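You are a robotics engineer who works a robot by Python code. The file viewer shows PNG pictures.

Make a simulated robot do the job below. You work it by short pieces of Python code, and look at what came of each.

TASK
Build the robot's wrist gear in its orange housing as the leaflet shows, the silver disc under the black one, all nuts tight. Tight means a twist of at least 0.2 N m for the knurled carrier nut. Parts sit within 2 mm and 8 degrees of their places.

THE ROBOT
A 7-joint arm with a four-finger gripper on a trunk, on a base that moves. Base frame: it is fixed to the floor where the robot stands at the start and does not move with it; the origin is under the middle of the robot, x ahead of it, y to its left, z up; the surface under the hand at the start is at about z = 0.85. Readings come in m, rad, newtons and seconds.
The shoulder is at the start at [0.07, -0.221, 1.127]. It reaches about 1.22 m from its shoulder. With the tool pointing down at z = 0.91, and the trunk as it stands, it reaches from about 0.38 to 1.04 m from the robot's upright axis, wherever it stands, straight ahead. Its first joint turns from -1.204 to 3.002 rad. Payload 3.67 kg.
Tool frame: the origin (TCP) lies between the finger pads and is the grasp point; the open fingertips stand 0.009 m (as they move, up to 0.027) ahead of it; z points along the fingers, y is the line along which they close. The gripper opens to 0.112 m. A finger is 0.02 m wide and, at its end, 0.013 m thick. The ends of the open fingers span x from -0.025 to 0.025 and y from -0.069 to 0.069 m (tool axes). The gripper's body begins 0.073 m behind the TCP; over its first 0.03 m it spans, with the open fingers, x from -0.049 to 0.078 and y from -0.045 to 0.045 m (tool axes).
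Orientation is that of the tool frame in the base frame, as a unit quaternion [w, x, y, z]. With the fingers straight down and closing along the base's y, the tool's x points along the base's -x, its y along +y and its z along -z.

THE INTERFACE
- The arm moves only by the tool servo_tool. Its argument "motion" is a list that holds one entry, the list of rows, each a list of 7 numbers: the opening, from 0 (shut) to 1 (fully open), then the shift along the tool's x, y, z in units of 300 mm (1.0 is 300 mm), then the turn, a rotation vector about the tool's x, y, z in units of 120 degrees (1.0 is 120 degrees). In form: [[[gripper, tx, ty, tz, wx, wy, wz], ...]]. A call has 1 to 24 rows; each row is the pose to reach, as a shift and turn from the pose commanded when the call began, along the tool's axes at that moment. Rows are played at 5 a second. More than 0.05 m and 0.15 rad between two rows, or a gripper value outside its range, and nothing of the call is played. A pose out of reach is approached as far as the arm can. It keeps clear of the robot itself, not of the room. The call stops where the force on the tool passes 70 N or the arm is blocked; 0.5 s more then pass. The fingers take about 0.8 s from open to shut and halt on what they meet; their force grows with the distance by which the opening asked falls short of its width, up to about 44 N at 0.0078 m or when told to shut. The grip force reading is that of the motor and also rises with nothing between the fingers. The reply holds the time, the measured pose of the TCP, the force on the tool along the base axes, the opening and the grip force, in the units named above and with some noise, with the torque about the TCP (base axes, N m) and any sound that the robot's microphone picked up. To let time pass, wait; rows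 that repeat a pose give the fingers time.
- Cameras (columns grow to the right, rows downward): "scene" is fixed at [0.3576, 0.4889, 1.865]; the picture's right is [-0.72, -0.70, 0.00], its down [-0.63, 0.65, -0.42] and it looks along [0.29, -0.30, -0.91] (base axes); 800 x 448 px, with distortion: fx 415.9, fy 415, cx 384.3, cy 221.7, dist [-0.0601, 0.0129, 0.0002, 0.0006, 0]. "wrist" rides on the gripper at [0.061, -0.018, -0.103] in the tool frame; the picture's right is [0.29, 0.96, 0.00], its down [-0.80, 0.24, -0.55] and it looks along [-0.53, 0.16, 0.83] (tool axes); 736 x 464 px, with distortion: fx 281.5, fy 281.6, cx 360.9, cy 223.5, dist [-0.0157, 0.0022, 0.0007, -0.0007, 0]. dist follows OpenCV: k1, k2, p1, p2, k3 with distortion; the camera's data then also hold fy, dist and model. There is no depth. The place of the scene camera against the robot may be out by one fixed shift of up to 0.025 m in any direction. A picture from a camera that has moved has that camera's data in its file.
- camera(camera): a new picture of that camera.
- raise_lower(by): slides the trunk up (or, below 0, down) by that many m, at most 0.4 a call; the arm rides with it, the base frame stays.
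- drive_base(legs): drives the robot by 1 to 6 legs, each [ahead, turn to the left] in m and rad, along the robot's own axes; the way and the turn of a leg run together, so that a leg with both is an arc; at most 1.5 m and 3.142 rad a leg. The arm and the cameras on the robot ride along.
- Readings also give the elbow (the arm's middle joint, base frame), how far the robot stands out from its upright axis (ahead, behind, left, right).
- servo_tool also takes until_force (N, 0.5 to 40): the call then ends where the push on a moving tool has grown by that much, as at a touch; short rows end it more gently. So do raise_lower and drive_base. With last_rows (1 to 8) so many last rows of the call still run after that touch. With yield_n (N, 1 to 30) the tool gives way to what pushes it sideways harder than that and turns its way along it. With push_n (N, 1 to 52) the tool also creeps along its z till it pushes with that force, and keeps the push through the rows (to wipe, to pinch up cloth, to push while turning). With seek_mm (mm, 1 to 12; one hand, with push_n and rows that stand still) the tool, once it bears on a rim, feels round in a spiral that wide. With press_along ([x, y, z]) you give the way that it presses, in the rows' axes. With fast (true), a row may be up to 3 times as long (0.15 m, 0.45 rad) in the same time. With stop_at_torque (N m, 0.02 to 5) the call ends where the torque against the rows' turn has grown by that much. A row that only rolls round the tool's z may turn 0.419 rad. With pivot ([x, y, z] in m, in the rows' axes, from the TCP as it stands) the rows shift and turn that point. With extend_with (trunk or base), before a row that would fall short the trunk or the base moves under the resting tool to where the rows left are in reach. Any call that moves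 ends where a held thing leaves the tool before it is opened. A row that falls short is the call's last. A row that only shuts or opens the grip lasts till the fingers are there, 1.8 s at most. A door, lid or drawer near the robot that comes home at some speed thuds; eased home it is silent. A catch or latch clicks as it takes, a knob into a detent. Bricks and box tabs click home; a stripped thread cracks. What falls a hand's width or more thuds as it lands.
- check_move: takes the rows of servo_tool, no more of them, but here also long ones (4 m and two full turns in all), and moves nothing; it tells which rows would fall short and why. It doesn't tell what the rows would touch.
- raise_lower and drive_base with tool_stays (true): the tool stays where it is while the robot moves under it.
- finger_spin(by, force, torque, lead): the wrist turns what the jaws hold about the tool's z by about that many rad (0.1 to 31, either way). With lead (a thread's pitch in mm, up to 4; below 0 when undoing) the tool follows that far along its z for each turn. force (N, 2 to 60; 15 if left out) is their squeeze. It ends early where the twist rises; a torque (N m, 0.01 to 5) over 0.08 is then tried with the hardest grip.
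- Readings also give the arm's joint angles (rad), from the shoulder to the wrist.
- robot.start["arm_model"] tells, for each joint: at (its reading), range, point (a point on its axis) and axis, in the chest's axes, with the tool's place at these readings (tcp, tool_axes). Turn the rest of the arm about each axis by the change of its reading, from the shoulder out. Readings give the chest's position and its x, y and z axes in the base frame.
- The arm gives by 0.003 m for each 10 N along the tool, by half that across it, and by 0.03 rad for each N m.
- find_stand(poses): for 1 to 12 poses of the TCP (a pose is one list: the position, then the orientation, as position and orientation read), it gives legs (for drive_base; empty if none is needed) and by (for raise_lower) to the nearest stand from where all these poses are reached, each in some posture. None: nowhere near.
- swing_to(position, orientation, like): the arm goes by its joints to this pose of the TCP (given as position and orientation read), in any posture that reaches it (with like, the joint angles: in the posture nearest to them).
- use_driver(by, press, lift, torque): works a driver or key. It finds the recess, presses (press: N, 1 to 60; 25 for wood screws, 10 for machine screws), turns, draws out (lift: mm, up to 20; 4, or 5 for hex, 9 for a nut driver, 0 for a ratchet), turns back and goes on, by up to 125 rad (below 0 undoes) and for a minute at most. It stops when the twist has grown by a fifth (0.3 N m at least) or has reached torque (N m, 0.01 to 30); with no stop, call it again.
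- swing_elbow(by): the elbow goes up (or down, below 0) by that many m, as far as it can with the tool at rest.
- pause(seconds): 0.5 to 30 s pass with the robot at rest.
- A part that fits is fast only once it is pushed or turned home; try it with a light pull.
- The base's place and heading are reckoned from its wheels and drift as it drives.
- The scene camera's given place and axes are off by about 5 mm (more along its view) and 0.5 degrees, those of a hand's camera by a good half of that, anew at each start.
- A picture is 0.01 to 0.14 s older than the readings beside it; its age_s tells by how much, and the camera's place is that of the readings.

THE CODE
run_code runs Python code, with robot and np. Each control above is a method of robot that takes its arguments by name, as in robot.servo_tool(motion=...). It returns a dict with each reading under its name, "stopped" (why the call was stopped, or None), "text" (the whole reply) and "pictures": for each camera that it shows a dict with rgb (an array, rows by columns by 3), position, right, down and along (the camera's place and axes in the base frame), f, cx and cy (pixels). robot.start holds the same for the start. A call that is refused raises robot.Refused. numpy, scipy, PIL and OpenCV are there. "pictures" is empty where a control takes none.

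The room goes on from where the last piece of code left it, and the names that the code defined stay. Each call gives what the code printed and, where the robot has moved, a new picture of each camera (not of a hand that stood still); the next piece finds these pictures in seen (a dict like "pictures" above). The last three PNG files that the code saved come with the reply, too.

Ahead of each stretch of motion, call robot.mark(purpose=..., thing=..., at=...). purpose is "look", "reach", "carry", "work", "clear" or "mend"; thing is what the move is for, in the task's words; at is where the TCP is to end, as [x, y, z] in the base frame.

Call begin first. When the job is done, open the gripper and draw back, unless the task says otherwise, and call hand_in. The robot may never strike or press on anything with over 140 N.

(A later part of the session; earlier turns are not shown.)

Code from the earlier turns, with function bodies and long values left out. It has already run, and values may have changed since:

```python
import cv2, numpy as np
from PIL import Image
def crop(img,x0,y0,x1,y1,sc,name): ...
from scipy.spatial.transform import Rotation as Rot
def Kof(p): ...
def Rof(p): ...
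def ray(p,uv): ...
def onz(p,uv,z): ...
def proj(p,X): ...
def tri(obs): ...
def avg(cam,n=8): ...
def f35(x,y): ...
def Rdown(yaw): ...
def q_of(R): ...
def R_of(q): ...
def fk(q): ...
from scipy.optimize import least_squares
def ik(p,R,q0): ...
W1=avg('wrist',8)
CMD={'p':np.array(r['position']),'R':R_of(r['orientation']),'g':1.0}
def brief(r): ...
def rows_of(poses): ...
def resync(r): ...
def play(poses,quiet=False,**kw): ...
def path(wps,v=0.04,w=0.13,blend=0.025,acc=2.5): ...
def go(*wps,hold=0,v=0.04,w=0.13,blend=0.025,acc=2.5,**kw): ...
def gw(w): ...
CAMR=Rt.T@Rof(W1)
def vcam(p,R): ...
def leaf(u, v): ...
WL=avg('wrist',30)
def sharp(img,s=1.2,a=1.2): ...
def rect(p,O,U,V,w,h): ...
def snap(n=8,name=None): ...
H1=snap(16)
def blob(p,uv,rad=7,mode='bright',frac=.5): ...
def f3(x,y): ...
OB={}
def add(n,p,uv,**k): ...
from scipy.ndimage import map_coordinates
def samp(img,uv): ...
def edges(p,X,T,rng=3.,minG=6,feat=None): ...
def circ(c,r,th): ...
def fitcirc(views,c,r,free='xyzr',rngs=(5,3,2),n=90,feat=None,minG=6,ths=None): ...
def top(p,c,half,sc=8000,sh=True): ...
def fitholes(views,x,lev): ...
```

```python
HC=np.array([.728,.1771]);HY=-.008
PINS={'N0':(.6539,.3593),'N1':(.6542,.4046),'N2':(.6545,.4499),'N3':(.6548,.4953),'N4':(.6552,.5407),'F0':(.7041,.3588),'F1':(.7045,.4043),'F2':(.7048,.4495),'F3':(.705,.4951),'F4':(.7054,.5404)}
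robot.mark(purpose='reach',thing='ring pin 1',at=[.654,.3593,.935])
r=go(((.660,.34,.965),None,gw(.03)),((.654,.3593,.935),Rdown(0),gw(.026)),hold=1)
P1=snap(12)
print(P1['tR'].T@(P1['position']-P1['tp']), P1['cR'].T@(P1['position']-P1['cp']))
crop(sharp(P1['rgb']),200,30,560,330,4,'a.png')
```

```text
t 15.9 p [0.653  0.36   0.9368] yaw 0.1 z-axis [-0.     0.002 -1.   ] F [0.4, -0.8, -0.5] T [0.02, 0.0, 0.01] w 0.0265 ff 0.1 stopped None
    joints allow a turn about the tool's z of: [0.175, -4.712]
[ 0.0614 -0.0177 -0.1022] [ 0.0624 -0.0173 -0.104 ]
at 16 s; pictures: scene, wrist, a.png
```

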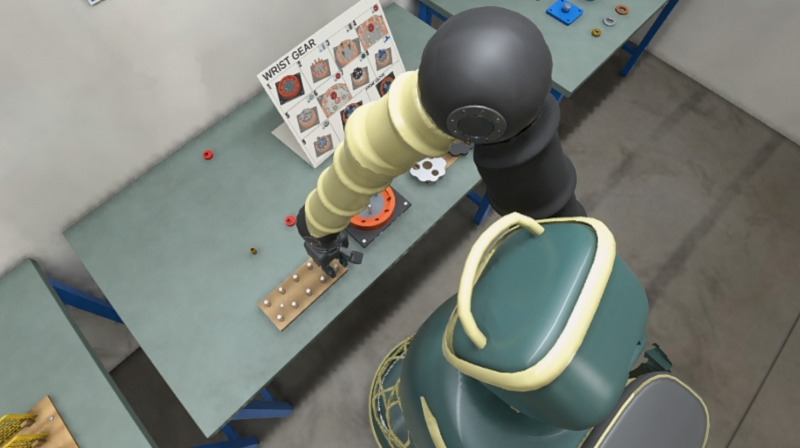

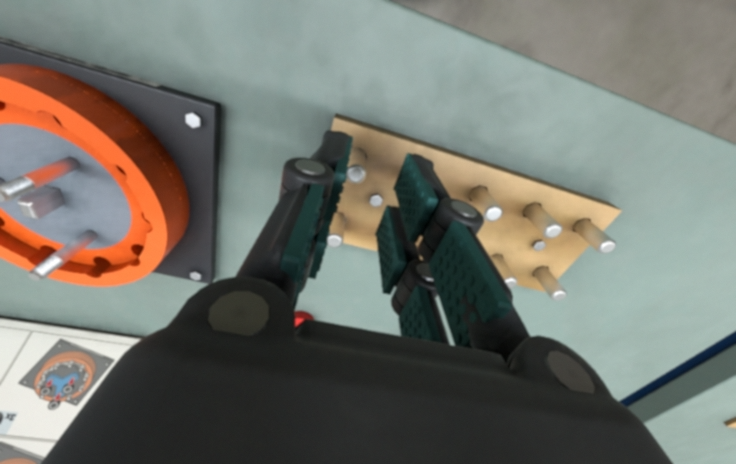

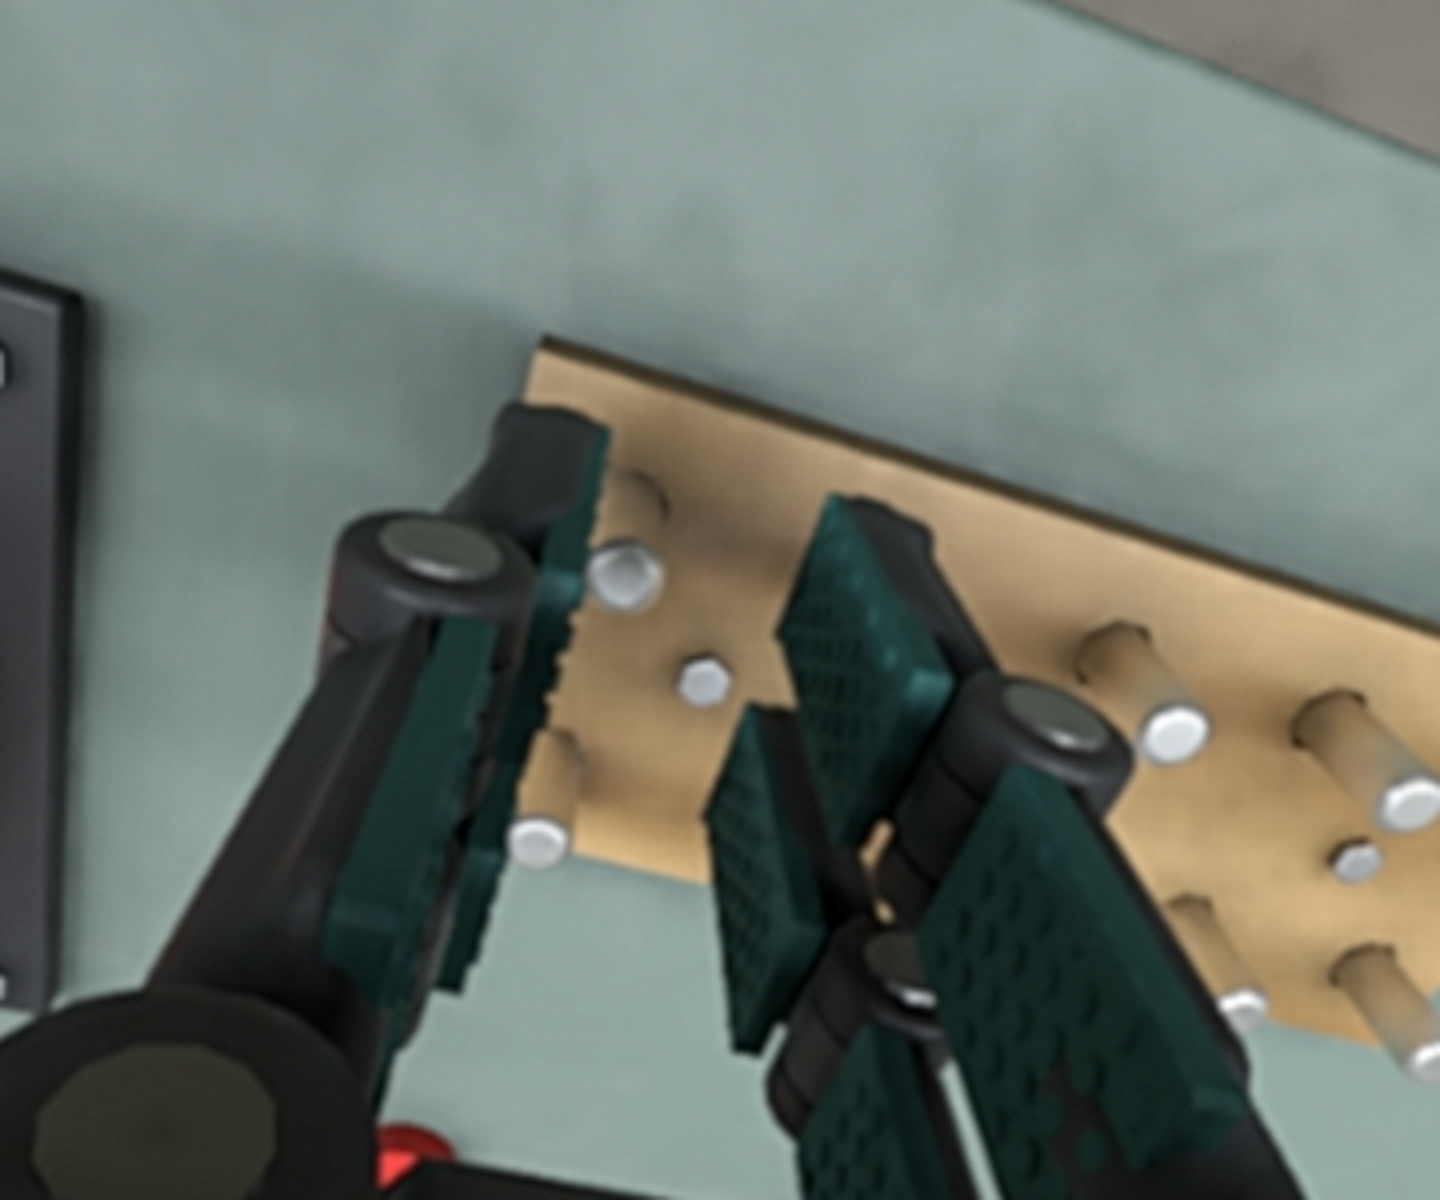

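```python
print(r['text'])
def f4(x,y): return np.array([200+(x+.5)/4-.5,30+(y+.5)/4-.5])
CAMp=np.array([.0625,-.0182,-.1025])
Rs=Rot.from_matrix([p['tR'].T@Rof(p) for p in (WL,H1,P1)]+[CAMR]); CAMR=Rs.mean().as_matrix(); print(CAMR.T, (Rs*Rs.mean().inv()).as_rotvec())
TC=vcam(np.zeros(3),np.eye(3))
def ony(uv,y):
    d=ray(TC,uv)[0];return TC['position']+d*(y-TC['position'][1])/d[1]
for uv in [(1210,655),(1123,790),(1080,858),(1010,965)]: print('open R',ony(f4(*uv),.056))
print('open L',ony(f4(175,355),-.056))
for uv in [(835,497),(780,635),(752,707),(706,815),(915,690),(838,850)]: print('narrow R',ony(f4(*uv),.013))
print('narrow L',ony(f4(610,430),-.013))
for n,uv in [('N0',f4(625,575)),('F0',f4(540,843)),('N2',f4(1175,735)),('N3',f4(1410,803))]: print(n,proj(P1,list(PINS[n])+[.8871])-uv)
for n,uv in [('boltNL',(193,120)),('boltFL',(195,275.5)),('screw',f4(705,682))]:
    add(n,P1,uv,rad=10,mode='blue'); print(n,tri(OB[n]))
```

```text
time_s: 15.9
position: [0.653, 0.36, 0.9368]
orientation: [0.0, -0.001, 1.0, 0.001]
wrist_force: [0.4, -0.8, -0.5]
wrist_torque: [0.02, 0.0, 0.01]
gripper_width: 0.0265
finger_force: 0.1
joint angles: [2.791, -0.236, 0.508, 2.335, 0.07, -0.387, 0.494]
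elbow: [0.4663, 0.2545, 1.5877]
joints allow a turn about the tool's z of: [0.175, -4.712]
trunk travel left (down, up): [-0.575, 0.265]
robot x, y, heading: [0.1916, 0.3345, 0.003]
stands out: [0.529, 0.28, 0.3, 0.302]
chest position: [0.1919, 0.3353, 1.1277]
chest axes: [[1.0, 0.0048, -0.0002], [-0.0048, 1.0, 0.0001], [0.0002, -0.0001, 1.0]]
[[ 0.288   0.9576 -0.0014]
 [-0.7968  0.2389 -0.555 ]
 [-0.5311  0.1609  0.8319]] [[ 0.0011 -0.0011  0.0001]
 [-0.0001 -0.0009  0.0005]
 [ 0.0001  0.0001  0.    ]
 [-0.001   0.0019 -0.0006]]
open R [0.0265 0.056  0.0044]
open R [0.0082 0.056  0.0044]
open R [-0.002   0.056   0.0043]
open R [-0.0203  0.056   0.0044]
open L [ 0.0221 -0.056   0.0166]
narrow R [0.0288 0.013  0.0122]
narrow R [0.0121 0.013  0.0118]
narrow R [0.0027 0.013  0.0113]
narrow R [-0.0142  0.013   0.0121]
narrow R [ 0.0289  0.013  -0.0294]
narrow R [ 0.0136  0.013  -0.0298]
narrow L [ 0.0359 -0.013  -0.0121]
N0 [ 1.5584 -2.9589]
F0 [ 0.88   -3.0719]
N2 [ 1.0955 -3.1751]
N3 [ 1.8127 -2.7525]
boltNL (array([0.6609, 0.2559, 0.8613]), [array([-0.2,  1.3]), array([-0.3, -1.5])])
boltFL (array([0.7965, 0.2542, 0.8679]), [array([0.4, 0.7]), array([0.9, 4.8]), array([-1.2, -6.3])])
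screw (array([0.6797, 0.3801, 0.8656]), [array([-0.1,  0.1]), array([0.2, 1. ]), array([-0.1, -1.2])])
at 16 s; pictures: none, as the robot has not moved
```

```python
OB['boltFL'][-1]=(P1,blob(P1,(195,275.5),rad=6,mode='bright',frac=.6)); print(OB['boltFL'][-1][1])
for n,uv in [('N0',f4(625,575)),('F0',f4(540,843)),('N2',f4(1175,735)),('N3',f4(1410,803)),('N4',(608.5,245.5)),('F4',(559,293.5))]:
    add(n,P1,uv,rad=9,mode='blue'); print(n,OB[n][-1][1]-uv)
FING=[(f4(1210,655),'a',1,0),(f4(1123,790),'b',1,0),(f4(1080,858),'-b',1,0),(f4(1010,965),'-a',1,0),(f4(175,355),'a',-1,0),
      (f4(835,497),'a',1,1),(f4(780,635),'b',1,1),(f4(752,707),'-b',1,1),(f4(706,815),'-a',1,1),(f4(610,430),'a',-1,1)]
def corr(p,m,e=np.zeros(6)):
    """picture p with mounting correction m (tool frame: shift, rotvec)"""
    Rc=Rof(p);Rt=Rc@CAMR.T;c=dict(p)
    M=Rot.from_rotvec(e[3:]).as_matrix()@Rt@Rot.from_rotvec(m[3:]).as_matrix()@CAMR
    c.update(position=p['position']+Rt@m[:3]+e[:3],right=M[:,0],down=M[:,1],along=M[:,2]);return c
def BA(sp=.0004,sr=.0008):
    names=[n for n in OB if len(OB[n])>1];views=[]
    for n in names:
        for p,_ in OB[n]:
            if not any(p is v for v in views): views.append(p)
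    X0=np.array([tri(OB[n])[0] for n in names]);nv=len(views)
    per=[[(i,uv) for i,n in enumerate(names) for p,uv in OB[n] if p is v] for v in views]
    def f(y):
        y=y/1000;m=y[:6];g=y[6:12];E=y[12:12+6*nv].reshape(-1,6);X=y[12+6*nv:].reshape(-1,3);res=[]
        for v,e,o in zip(views,E,per): res.append((proj(corr(v,m,e),X[[i for i,_ in o]])-np.array([u for _,u in o])).ravel()/.3)
        c=corr(TC,m)
        for uv,k,s,j in FING: res.append((proj(c,[{'a':g[0],'b':g[1],'-a':-g[0],'-b':-g[1]}[k],s*([.056,.013][j]+g[4+j]),g[2+j]])-uv)/.7)
        res+=[m[:3]/.003,m[3:]/.005,(E[:,:3]/sp).ravel(),(E[:,3:]/sr).ravel(),g[4:6]/.0005]
        return np.concatenate(res)
    s=least_squares(f,np.r_[np.zeros(6),24,5,9,20,0,0,np.zeros(6*nv),X0.ravel()*1000],loss='soft_l1',f_scale=2);y=s.x
    sd=np.sqrt(np.diag(np.linalg.inv(s.jac.T@s.jac)))
    print('mount',y[:6],'+-',sd[:6]);print('fing',y[6:12]);print('views\n',y[12:12+6*nv].reshape(-1,6).round(2));print('rms',np.sqrt(np.mean(s.fun**2)))
    return y[:6]/1000,dict(zip(names,y[12+6*nv:].reshape(-1,3)/1000))
M,XP=BA()
for n in XP: print(n,XP[n])
```

```text
[195.099  275.7132]
N0 [-0.5616  1.75  ]
F0 [-0.8983  2.2951]
N2 [-0.1138 -0.2345]
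N3 [ 0.6416 -0.0404]
N4 [-1.3731  0.6091]
F4 [-0.7262 -0.575 ]
mount [-0.7276 -2.5929  0.1479 -0.395  -0.8773  3.6895] +- [0.6515 0.4515 3.0007 2.4967 2.5322 2.3058]
fing [24.1756  5.3707  8.1473 24.9315 -0.1416  0.6764]
views
 [[ 0.   -0.21  0.01 -0.53  0.09 -0.1 ]
 [ 0.48  0.4   0.3   0.53 -0.24 -0.51]
 [-0.49 -0.16 -0.31  0.09  0.16  0.33]]
rms 0.6371453464660559
boltFR [0.7965 0.0953 0.8607]
boltFL [0.7981 0.2518 0.8615]
boltNL [0.6618 0.2535 0.8614]
F0 [0.7063 0.3551 0.8894]
F1 [0.7066 0.4005 0.8885]
F2 [0.7071 0.4455 0.8888]
F3 [0.7075 0.4907 0.8886]
N0 [0.6563 0.3557 0.8891]
N1 [0.6566 0.4009 0.8889]
screw [0.6813 0.3777 0.8653]
F4 [0.7078 0.5372 0.8867]
N2 [0.6569 0.4466 0.8879]
N3 [0.6573 0.4921 0.8877]
N4 [0.6578 0.5378 0.8875]
at 16 s; pictures: none, as the robot has not moved
```

```python
for n,uv in [('N0',f4(625,575)),('F0',f4(540,843)),('N2',f4(1175,735)),('N3',f4(1410,803))]: OB[n][-1]=(P1,uv)
M,XP=BA()
for n in XP: print(n,XP[n])
cW1,cH1,cP1=[corr(p,M) for p in (W1,H1,P1)]
g=fitcirc([cW1,cH1],[.7285,.174,.877],.045,rngs=(8,4,2));print(g)
print(fitcirc([cP1],g[0][:3],g[0][3],free='xy',rngs=(4,3,2),ths=[np.radians(np.linspace(-20,200,70))]))
print(fitcirc([cP1,cH1,cW1],g[0][:3],g[0][3],rngs=(4,3,2)))
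Image.fromarray(np.hstack([top(cP1,[.685,.39,.8885],.06,6000),top(cH1,[.685,.39,.8885],.06,6000)])).save('a.png')
```

```text
mount [-0.7707 -2.5058  0.1209  0.3761 -0.7094  3.4243] +- [0.6478 0.4416 3.0001 2.4243 2.4926 2.2348]
fing [24.155   5.3692  8.1638 24.9197 -0.1386  0.6757]
views
 [[ 0.   -0.16  0.04 -0.36  0.1  -0.14]
 [ 0.38  0.34  0.16  0.29 -0.43 -0.07]
 [-0.38 -0.16 -0.21  0.13  0.34 -0.02]]
rms 0.39388308909742764
boltFR [0.7965 0.0952 0.8606]
boltFL [0.798  0.2517 0.8615]
boltNL [0.6618 0.2533 0.8614]
F0 [0.706  0.3555 0.8882]
F1 [0.7064 0.4008 0.8878]
F2 [0.7069 0.4459 0.888 ]
F3 [0.7073 0.4913 0.8878]
N0 [0.6558 0.3559 0.8883]
N1 [0.6564 0.4012 0.8882]
screw [0.6813 0.3776 0.8651]
F4 [0.7077 0.5369 0.8869]
N2 [0.6569 0.4464 0.8883]
N3 [0.6574 0.4912 0.8882]
N4 [0.6578 0.5374 0.8877]
(array([0.729 , 0.1742, 0.8765, 0.0452]), np.float64(0.12181705930203421), 142)
(array([0.7307, 0.1732, 0.8765, 0.0452]), np.float64(0.13419084706681625), 67)
(array([0.7286, 0.174 , 0.8777, 0.045 ]), np.float64(0.2631820181559322), 197)
at 16 s; pictures: a.png
```

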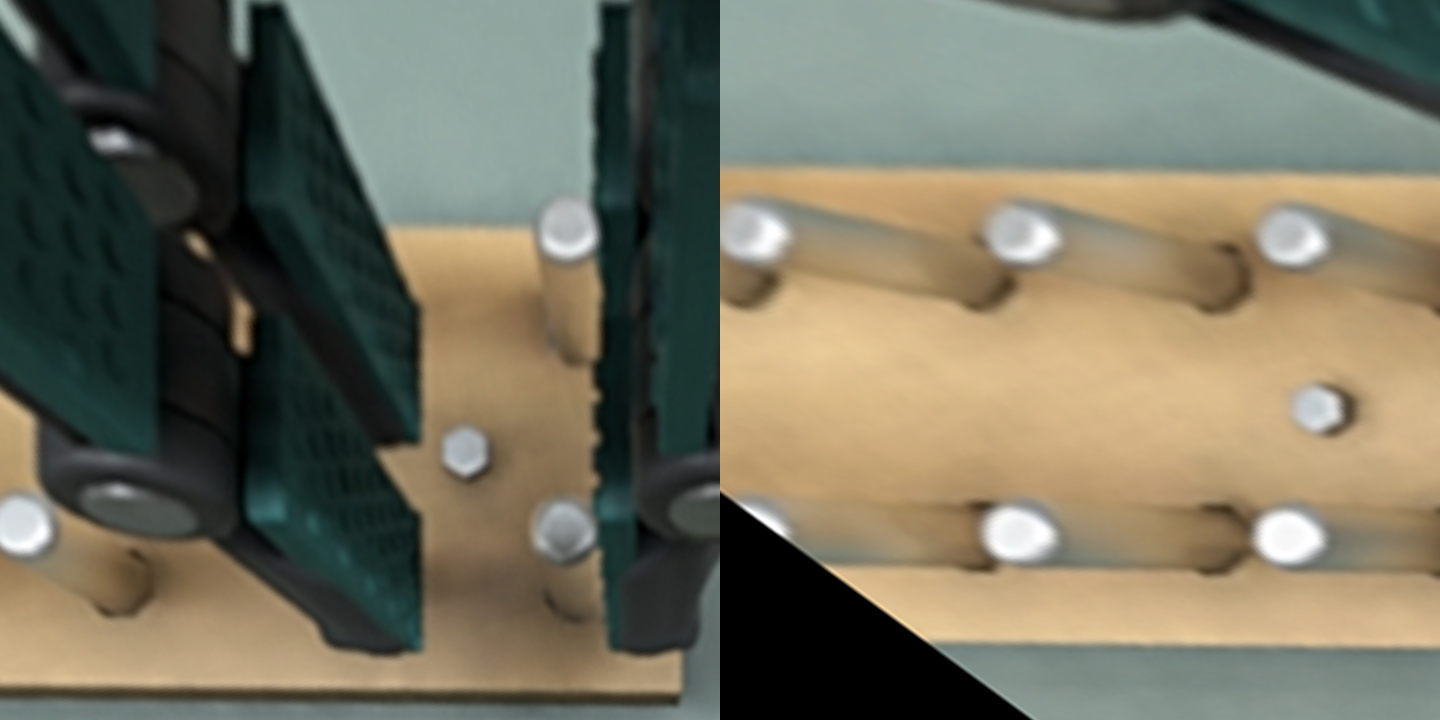

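```python
def C(p): return corr(p,M)
def toolpose(c):
    TCc=corr(TC,M); R=Rof(c)@Rof(TCc).T; return c['position']-R@TCc['position'],R
tp,tR=toolpose(cP1); pin=onz(cP1,f4(625,575),.888); print(tp,CMD['p'],pin)
GX=.016
d=pin-(tp+tR@[GX,0,0]); tgt=np.r_[CMD['p'][:2]+d[:2],.899]; print(tgt)
robot.mark(purpose='reach',thing='ring pin 1',at=tgt.tolist())
r=go((tgt+[0,0,.022],None,None),(tgt,None,None),v=.015,blend=.008)
G1=snap(8)
crop(sharp(G1['rgb']),280,80,480,260,6,'a.png')
c=C(G1);tp,tR=toolpose(c);print(tp,proj(c,pin),proj(c,tp+tR@[GX,0,.0125]))
```

```text
[0.6541 0.3605 0.9365] [0.654  0.3593 0.935 ] [0.6564 0.3561 0.888 ]
[0.6724 0.3549 0.899 ]
t 17.4 p [0.6717 0.3562 0.9002] yaw 0.1 z-axis [-0.     0.004 -1.   ] F [-0.3, 0.8, -1.4] T [0.01, 0.01, 0.0] w 0.0265 ff 0.0 stopped None
    joints allow a turn about the tool's z of: [0.0, -4.712]
[0.6715 0.3554 0.8994] [377.2316 175.5835] [376.2729 172.1987]
at 17 s; pictures: scene, wrist, a.png
```

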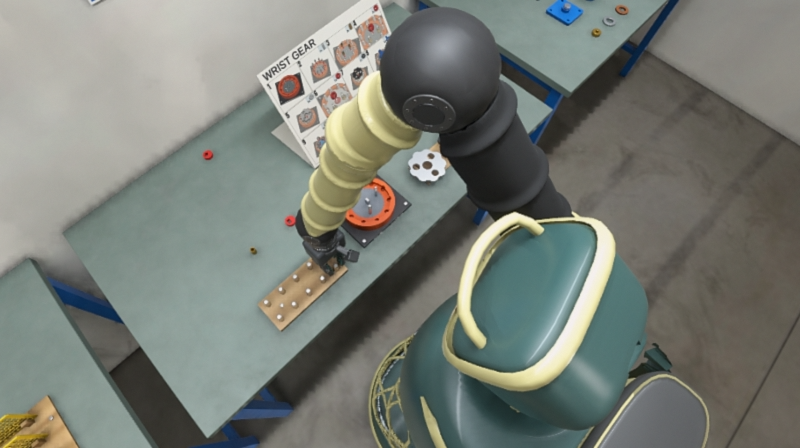

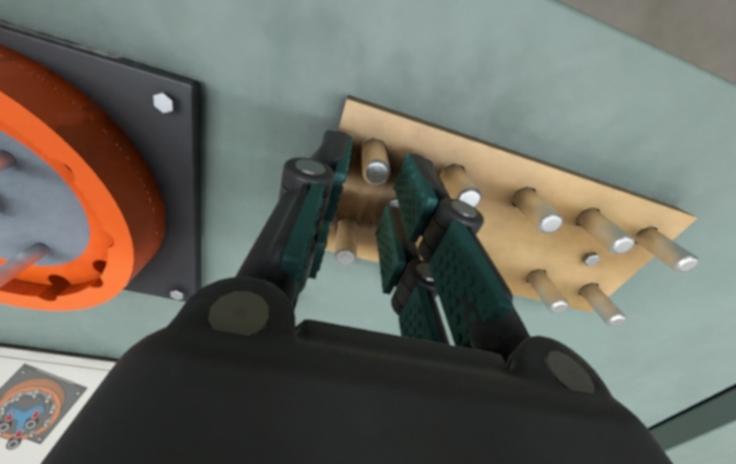

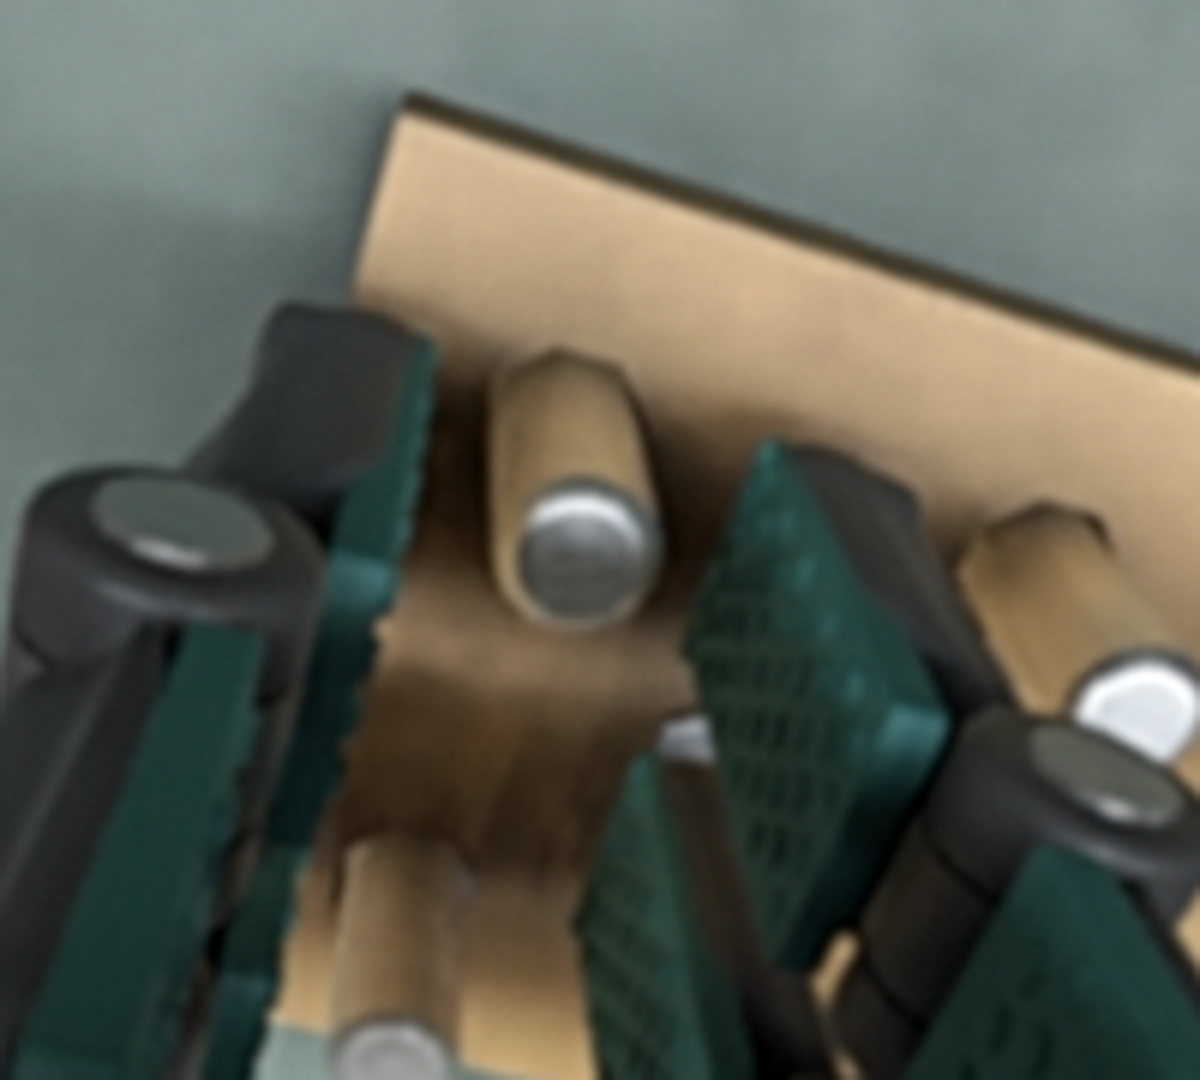

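```python
def rect_dist(q,x0,x1,y0,y1):
    return np.hypot(max(x0-q[0],0,q[0]-x1),max(y0-q[1],0,q[1]-y1))
STUD=[32*np.array([np.cos(a),np.sin(a)]) for a in np.radians([-90,30,150])]
def clearance(th,psi,placed,half=9):
    h=58*np.array([np.cos(np.radians(th)),np.sin(np.radians(th))]);c,s=np.cos(np.radians(psi)),np.sin(np.radians(psi));Rm=np.array([[c,s],[-s,c]]);m=99
    for o,rad,tk in [(q,4,17) for q in STUD]+[(58*np.array([np.cos(np.radians(t)),np.sin(np.radians(t))]),6,15) for t in placed]:
        q=Rm@(o-h); m=min(m,rect_dist(q,-9,41,-half-tk,half+tk)-rad)
    return m
order=[-90,-54,-18,18,54,234,198,162,126,90]
for i,th in enumerate(order):
    print(th,[(psi,int(clearance(th,psi,order[:i]))) for psi in (range(-75,61,15) if i<5 else range(45,200,15))])
robot.mark(purpose='reach',thing='ring pin 1',at=CMD['p'].tolist())
r=play([(CMD['p'],CMD['R'],gw(.006))])
G2=snap(6)
robot.mark(purpose='carry',thing='ring pin 1',at=(CMD['p']+[0,0,.03]).tolist())
r=go((CMD['p']+[0,0,.03],None,None),v=.015)
G3=snap(8)
Image.fromarray(np.hstack([cv2.resize(sharp(g['rgb'])[80:240,300:450],None,fx=6,fy=6,interpolation=cv2.INTER_CUBIC) for g in (G2,G3)])).save('a.png')
```

```text
-90 [(-75, 12), (-60, 9), (-45, 5), (-30, 0), (-15, -4), (0, -4), (15, -4), (30, -4), (45, -4), (60, -4)]
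-54 [(-75, 5), (-60, 5), (-45, 4), (-30, 9), (-15, 15), (0, 19), (15, 16), (30, 9), (45, 5), (60, 6)]
-18 [(-75, -2), (-60, 2), (-45, 5), (-30, 5), (-15, 4), (0, 7), (15, 12), (30, 13), (45, 13), (60, 10)]
18 [(-75, -6), (-60, -6), (-45, -4), (-30, 1), (-15, 4), (0, 5), (15, 4), (30, 5), (45, 7), (60, 2)]
54 [(-75, -6), (-60, -6), (-45, -6), (-30, -6), (-15, -6), (0, -1), (15, 1), (30, 5), (45, 5), (60, 4)]
234 [(45, -4), (60, -4), (75, 0), (90, 4), (105, 6), (120, 6), (135, 5), (150, 9), (165, 16), (180, 19), (195, 15)]
198 [(45, -1), (60, -1), (75, -4), (90, -2), (105, 5), (120, 10), (135, 13), (150, 13), (165, 12), (180, 7), (195, 4)]
162 [(45, -4), (60, -4), (75, -2), (90, -2), (105, -3), (120, 2), (135, 7), (150, 5), (165, 4), (180, 5), (195, 4)]
126 [(45, 4), (60, 10), (75, 15), (90, 13), (105, 8), (120, 4), (135, 5), (150, 5), (165, 1), (180, -1), (195, -6)]
90 [(45, 1), (60, 5), (75, 5), (90, 4), (105, 5), (120, 5), (135, 1), (150, -3), (165, -6), (180, -6), (195, -6)]
t 19.1 p [0.6716 0.356  0.9   ] yaw 0.1 z-axis [ 0.002  0.004 -1.   ] F [-0.3, -0.4, -0.5] T [-0.02, -0.02, -0.02] w 0.0121 ff 21.7 stopped None
    mean force: [-0.02, -0.05, -0.12] | joints allow a turn about the tool's z of: [0.0, -4.712]
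t 21.1 p [0.6711 0.3562 0.9297] yaw 0.1 z-axis [ 0.002  0.004 -1.   ] F [-0.4, -0.1, 0.4] T [-0.04, -0.03, -0.03] w 0.0121 ff 25.8 stopped None
    joints allow a turn about the tool's z of: [0.349, -4.712]
at 21 s; pictures: scene, wrist, a.png
```

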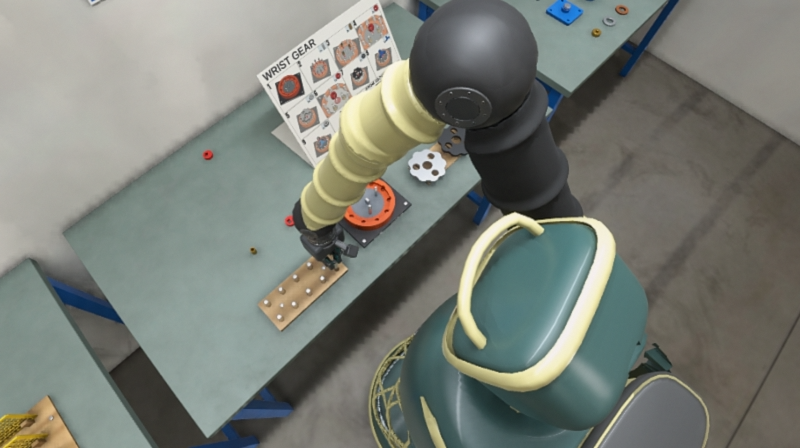

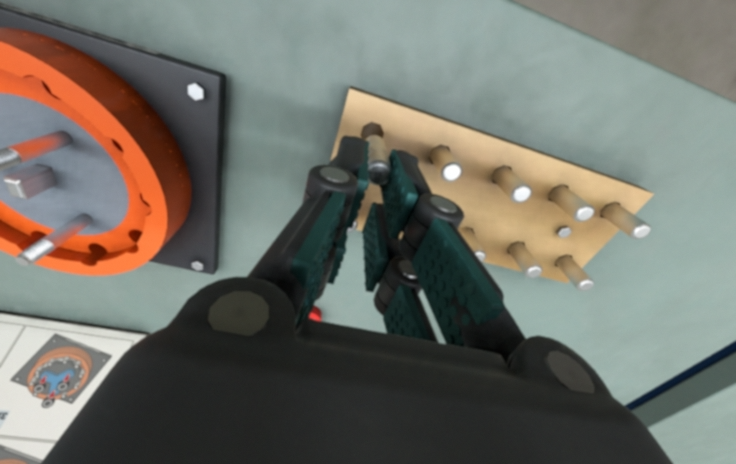

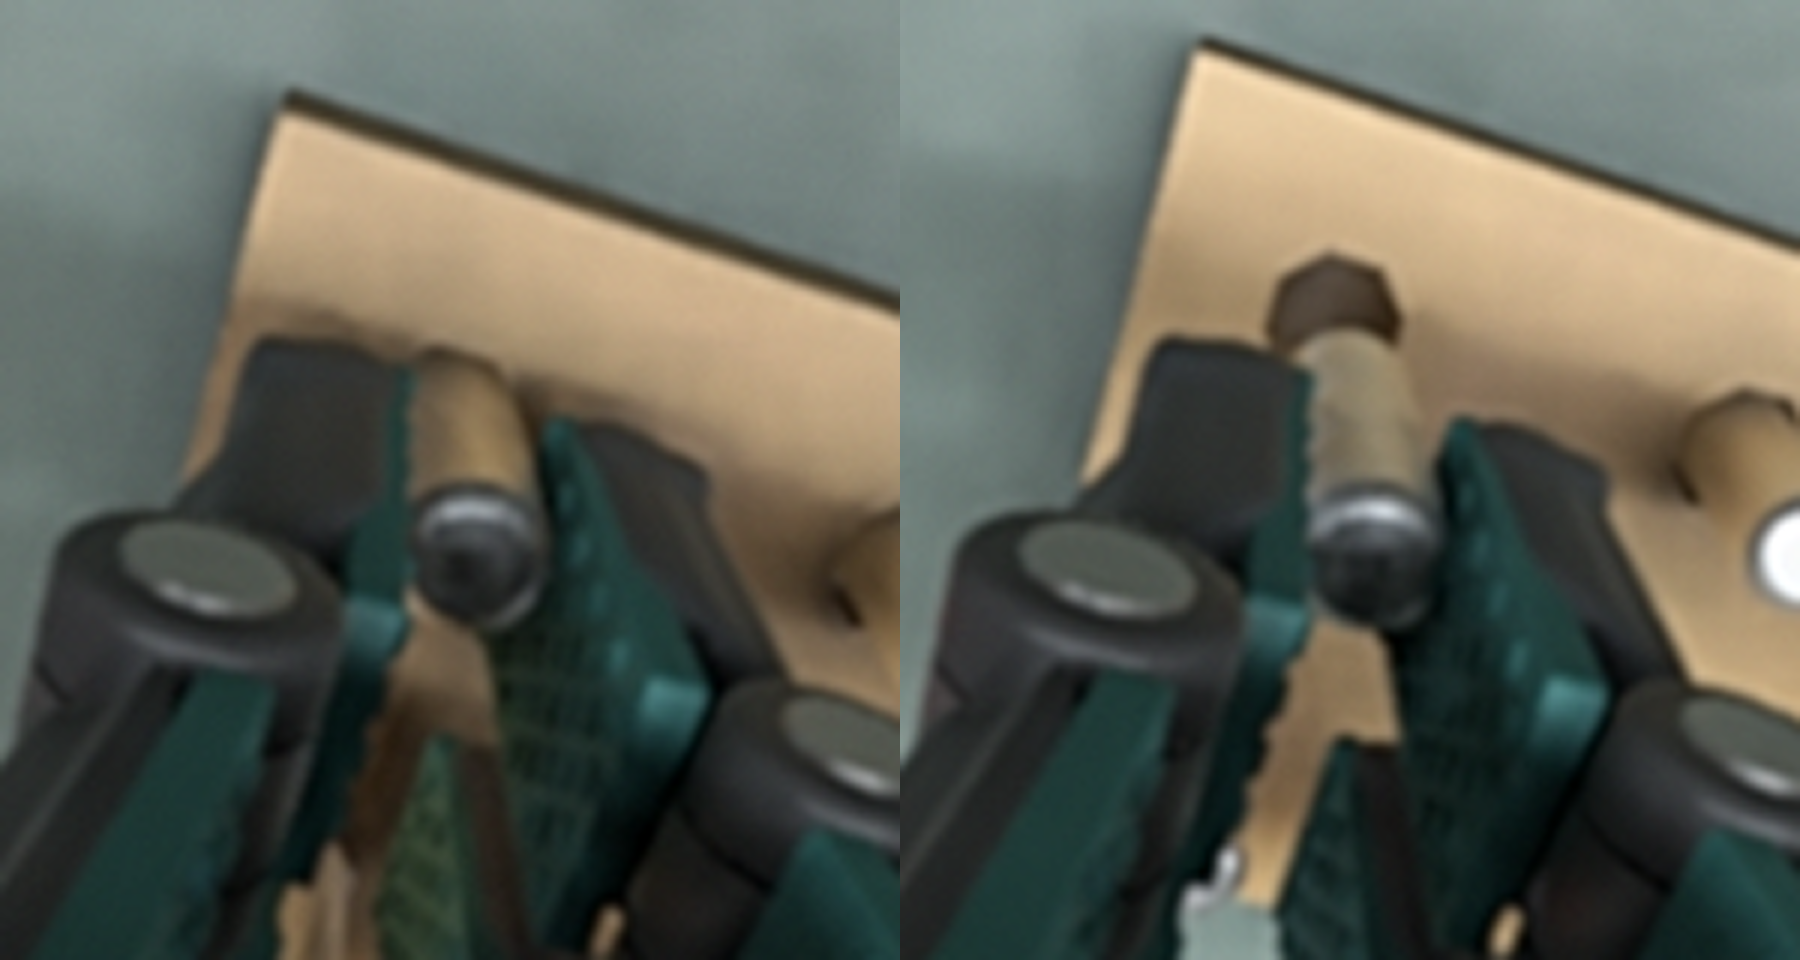

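```python
def tcam(p):
    c=corr(TC,M);c['rgb']=p['rgb'];return c
def overlay(p,curves,box,sc=6,col=(0,255,255)):
    x0,y0,x1,y1=box;im=cv2.resize(sharp(p['rgb'])[y0:y1,x0:x1],None,fx=sc,fy=sc,interpolation=cv2.INTER_CUBIC)
    for X in curves:
        for u in (proj(p,np.atleast_2d(X))-[x0,y0]+.5)*sc-.5: cv2.circle(im,(int(round(u[0])),int(round(u[1]))),1,col,-1)
    return im
TH=np.linspace(0,2*np.pi,28,endpoint=False)
def ring(c,r,n=28): return circ(c,r,np.linspace(0,2*np.pi,n,endpoint=False))[0]
c=tcam(G3)
print(onz(c,(378.8,174.1),.012))
t=onz(c,(378.8,174.1),.012)
ims=[overlay(c,[ring(t,.0048),ring(t+[0,0,.0012],.006),ring(t+[0,0,L-.0012],.006),ring(t+[0,0,L],.0048)],(345,115,415,195),9) for L in (.034,.038,.042)]
Image.fromarray(np.hstack(ims)).save('a.png')
# rack top height from corners
for n,obs in {'rackNR':[(H1,(520+580/6-.4,90+121/6-.4)),(P1,f4(540,350)),(G1,(280+403/6-.4,80+112/6-.4)),(G3,(300+299/6-.4,80+51/6-.4))],'rackNRbottom':[(H1,(520+498/6-.4,90+101/6-.4)),(P1,f4(543,335)),(G1,(280+408/6-.4,80+90/6-.4))]}.items():
    print(n,tri([(C(p),np.array(u)) for p,u in obs]))
```

```text
[0.0157 0.0013 0.012 ]
rackNR (array([0.6354, 0.3359, 0.8611]), [array([-0. ,  0.3]), array([-0.6, -1.6]), array([0.7, 2.1]), array([ 0. , -0.4])])
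rackNRbottom (array([0.6359, 0.3357, 0.8483]), [array([0. , 0.4]), array([-0.3, -1.9]), array([0.2, 1.9])])
at 21 s; pictures: a.png
```

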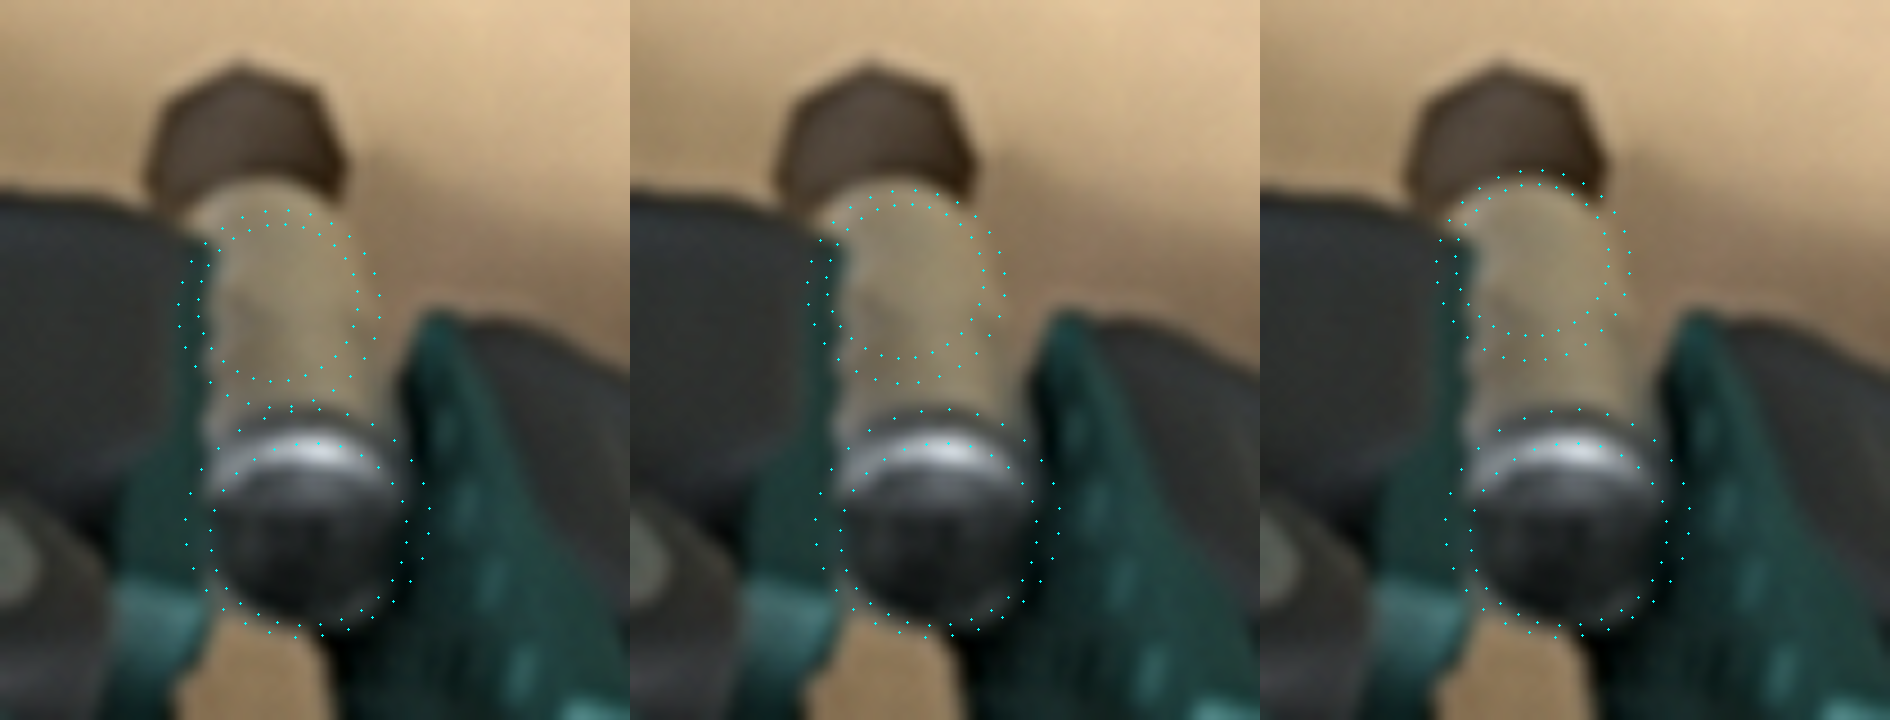

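```python
HC=np.array([.729,.174]);ZF=.8767;ZR=.8865;RG=.0451;RO=.0737;RH=.0583;HY=-.008
def hole(th): a=np.radians(th)+HY; return HC+RH*np.array([np.cos(a),np.sin(a)])
PT=np.array([.0155,.0006,.052])
def tcp_for(xy,ztip,R,off): return np.r_[xy,ztip]-R@off
R=Rdown(np.radians(-50)); hov=tcp_for(hole(-90),.892,R,PT)
robot.mark(purpose='carry',thing='ring pin 1',at=hov.tolist())
wps=[(np.r_[CMD['p'][:2]+[0,-.02],.985],None,None),(np.r_[hov[:2],.99],R,None),(hov,R,None)]
print(robot.check_move(motion=[rows_of(path(wps)[:24])])['text'])
r=go(*wps,v=.035,blend=.03)
V=snap(10)
def hmodel(pins=()):
    XX=[];TT=[]
    def A(c,r,th): X,T=circ(c,r,th);XX.append(X);TT.append(T)
    A(np.r_[HC,ZF],RG,np.linspace(0,2*np.pi,120,endpoint=False))
    for k in range(10):
        t=18+36*k
        if (t%360) in [q%360 for q in pins]: continue
        a=np.radians(t)+HY
        A(np.r_[hole(t),ZF],.0061,a+np.pi+np.linspace(-1,1,5));A(np.r_[hole(t),ZR],.0061,a+np.linspace(-.7,.7,5))
    return np.vstack(XX),np.vstack(TT)
def gmask(p):
    f=cv2.GaussianBlur(p['rgb'].astype(np.float32),(0,0),1.0)
    m=((f.max(2)<75)&(f[...,0]<f[...,1]+12))|((f[...,1]>f[...,0]*1.5)&(f[...,1]<130))
    return cv2.dilate(m.astype(np.uint8),np.ones((9,9),np.uint8))>0
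def locate(p,pins=(),show=None,extra=None,model=None,sz=.001):
    c=C(p);X,T=hmodel(pins) if model is None else model
    # far half of the outer rim is a clean silhouette
    a0=np.arctan2(*(HC-c['position'][:2])[::-1]);dd=np.linalg.norm(HC-c['position'][:2])
    lim=np.pi if dd<RO*.9 else np.pi-np.arccos(min(1,RO/dd))-.1
    Xo,To=circ(np.r_[HC,ZR],RO,a0+np.linspace(-lim,lim,100));X=np.vstack([X,Xo]);T=np.vstack([T,To])
    gm=gmask(p);d=np.zeros(3)
    for rg in (5,3,2):
        e,n,ok=edges(c,X-d,T,rg,5,feat=lambda im:im[...,0]-im[...,2]*.8)
        ui=np.clip(e.round().astype(int),0,[735,463]);ok&=~gm[ui[:,1],ui[:,0]]
        f=lambda y:np.r_[((proj(c,X-y/1000)-e)*n).sum(1)[ok],y[2]/1000/sz*.3]
        s=least_squares(f,d*1000,loss='cauchy',f_scale=.3);d=s.x/1000
    c['position']=c['position']+d
    c['fit']=(d*1000,int(ok.sum()),round(float(np.median(abs(s.fun))),2),int((abs(s.fun)<.5).sum()))
    if show:
        Image.fromarray(overlay(c,[X[ok]]+(extra(c) if extra else []),show[0],show[1])).save(show[2])
    return c
def pinx(c):
    tp,tR=toolpose(c);return [tp+ring(PT-[0,0,.0012],.006)@tR.T]
c=locate(V,show=((200,0,736,330),3,'a.png'),extra=pinx);print(c['fit'])
tp,tR=toolpose(c);print('tool-cmd',(tp-CMD['p'])*1000,'tip-hole',((tp+tR@PT)-np.r_[hole(-90),ZR])*1000)
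Image.fromarray(overlay(c,pinx(c)+[ring(np.r_[hole(-90),ZF],.0061)],(320,80,440,200),8)).save('b.png')
```

```text
every row is in reach
t 24.2 p [0.7367 0.1036 0.9447] yaw -50.1 z-axis [ 0.002 -0.001 -1.   ] F [-0.8, -0.1, -0.8] T [-0.02, 0.01, 0.01] w 0.0121 ff 26.1 stopped None
    joints allow a turn about the tool's z of: [1.222, -4.887]
(array([1.7951, 0.9341, 0.7996]), 175, 0.09, 169)
tool-cmd [0.1387 0.653  1.3139] tip-hole [0.0378 0.6346 6.8281]
at 24 s; pictures: scene, wrist, a.png, b.png
```

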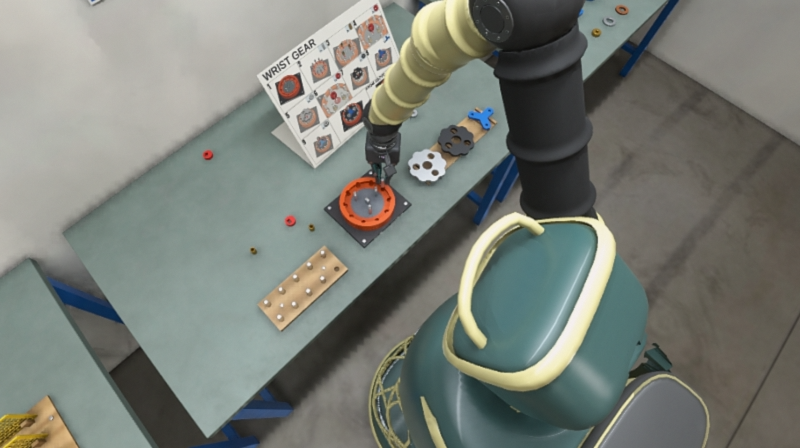

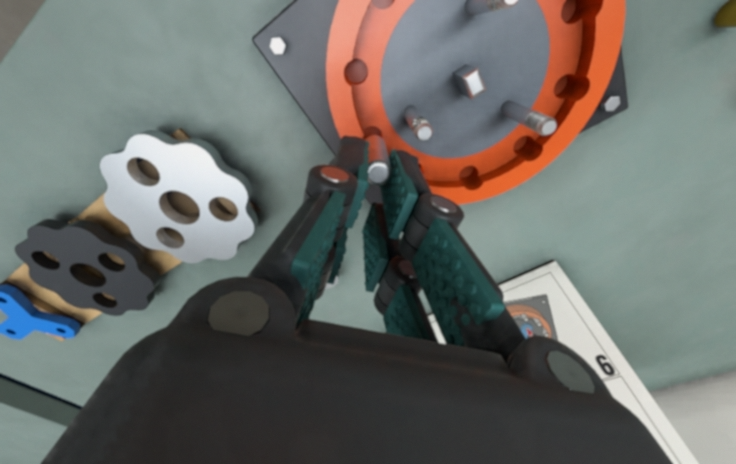

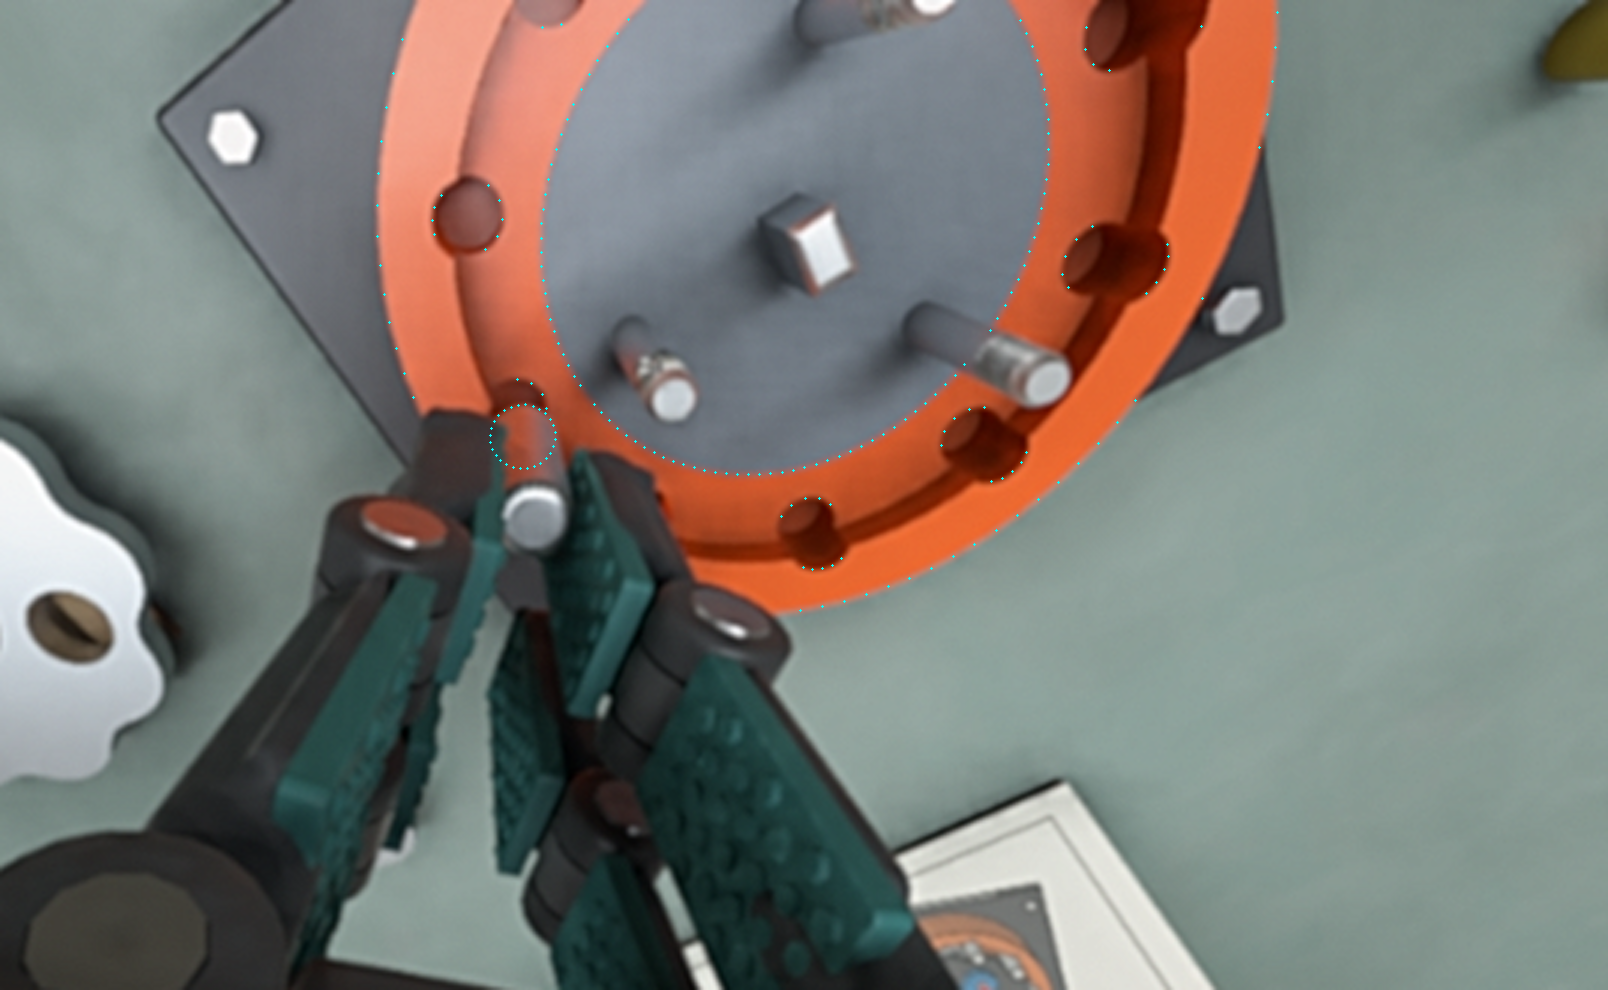

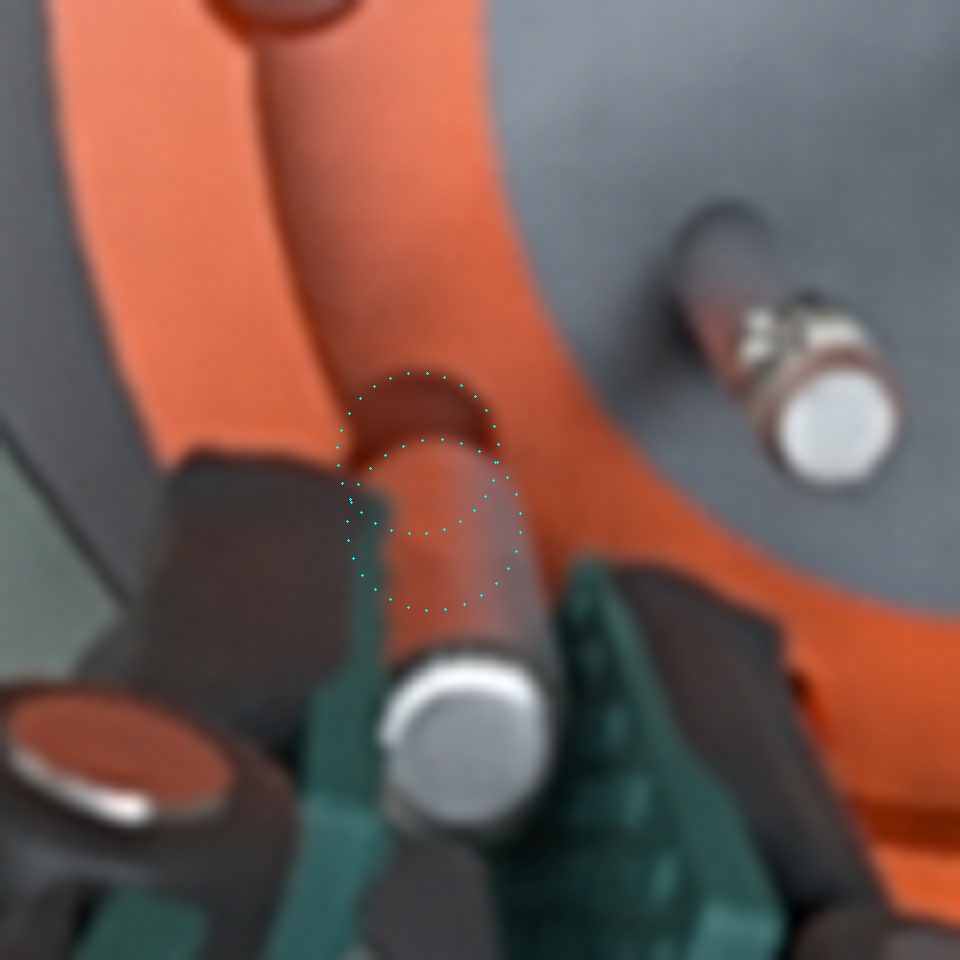

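```python
def line(p1,step=.005,first=None,g=None,R=None):
    """straight rows to p1; the sideways part is done within the first row(s)"""
    p0=CMD['p'];g=CMD['g'] if g is None else g;R=CMD['R'] if R is None else R
    n=max(1,int(np.ceil(abs(p1[2]-p0[2])/step)))
    return [(np.r_[p1[:2],p0[2]+(p1[2]-p0[2])*k/n],R,g) for k in range(1,n+1)]
e=(tp+tR@PT)-np.r_[hole(-90),.865]
tgt=CMD['p']-e
robot.mark(purpose='carry',thing='ring pin 1',at=(tgt+[0,0,.003]).tolist())
r=play(line(tgt,.004),until_force=8)
V2=snap(8);c=locate(V2,pins=[-90],show=((250,0,600,260),4,'a.png'),extra=pinx);print(c['fit'])
tp,tR=toolpose(c);print('tool-cmd',(tp-CMD['p'])*1000,'tip-hole',((tp+tR@PT)-np.r_[hole(-90),ZF])*1000)
```

```text
t 26.1 p [0.7381 0.1027 0.917 ] yaw -50.1 z-axis [ 0.004 -0.002 -1.   ] F [2.1, -1.4, -0.1] T [-0.08, -0.05, -0.04] w 0.0121 ff 26.2 stopped None
    joints allow a turn about the tool's z of: [1.222, -5.061]
(array([ 1.6418,  2.18  , -0.8626]), 161, 0.11, 148)
tool-cmd [0.1789 0.602  0.5557] tip-hole [  0.0951  -0.0856 -12.4764]
at 26 s; pictures: scene, wrist, a.png
```

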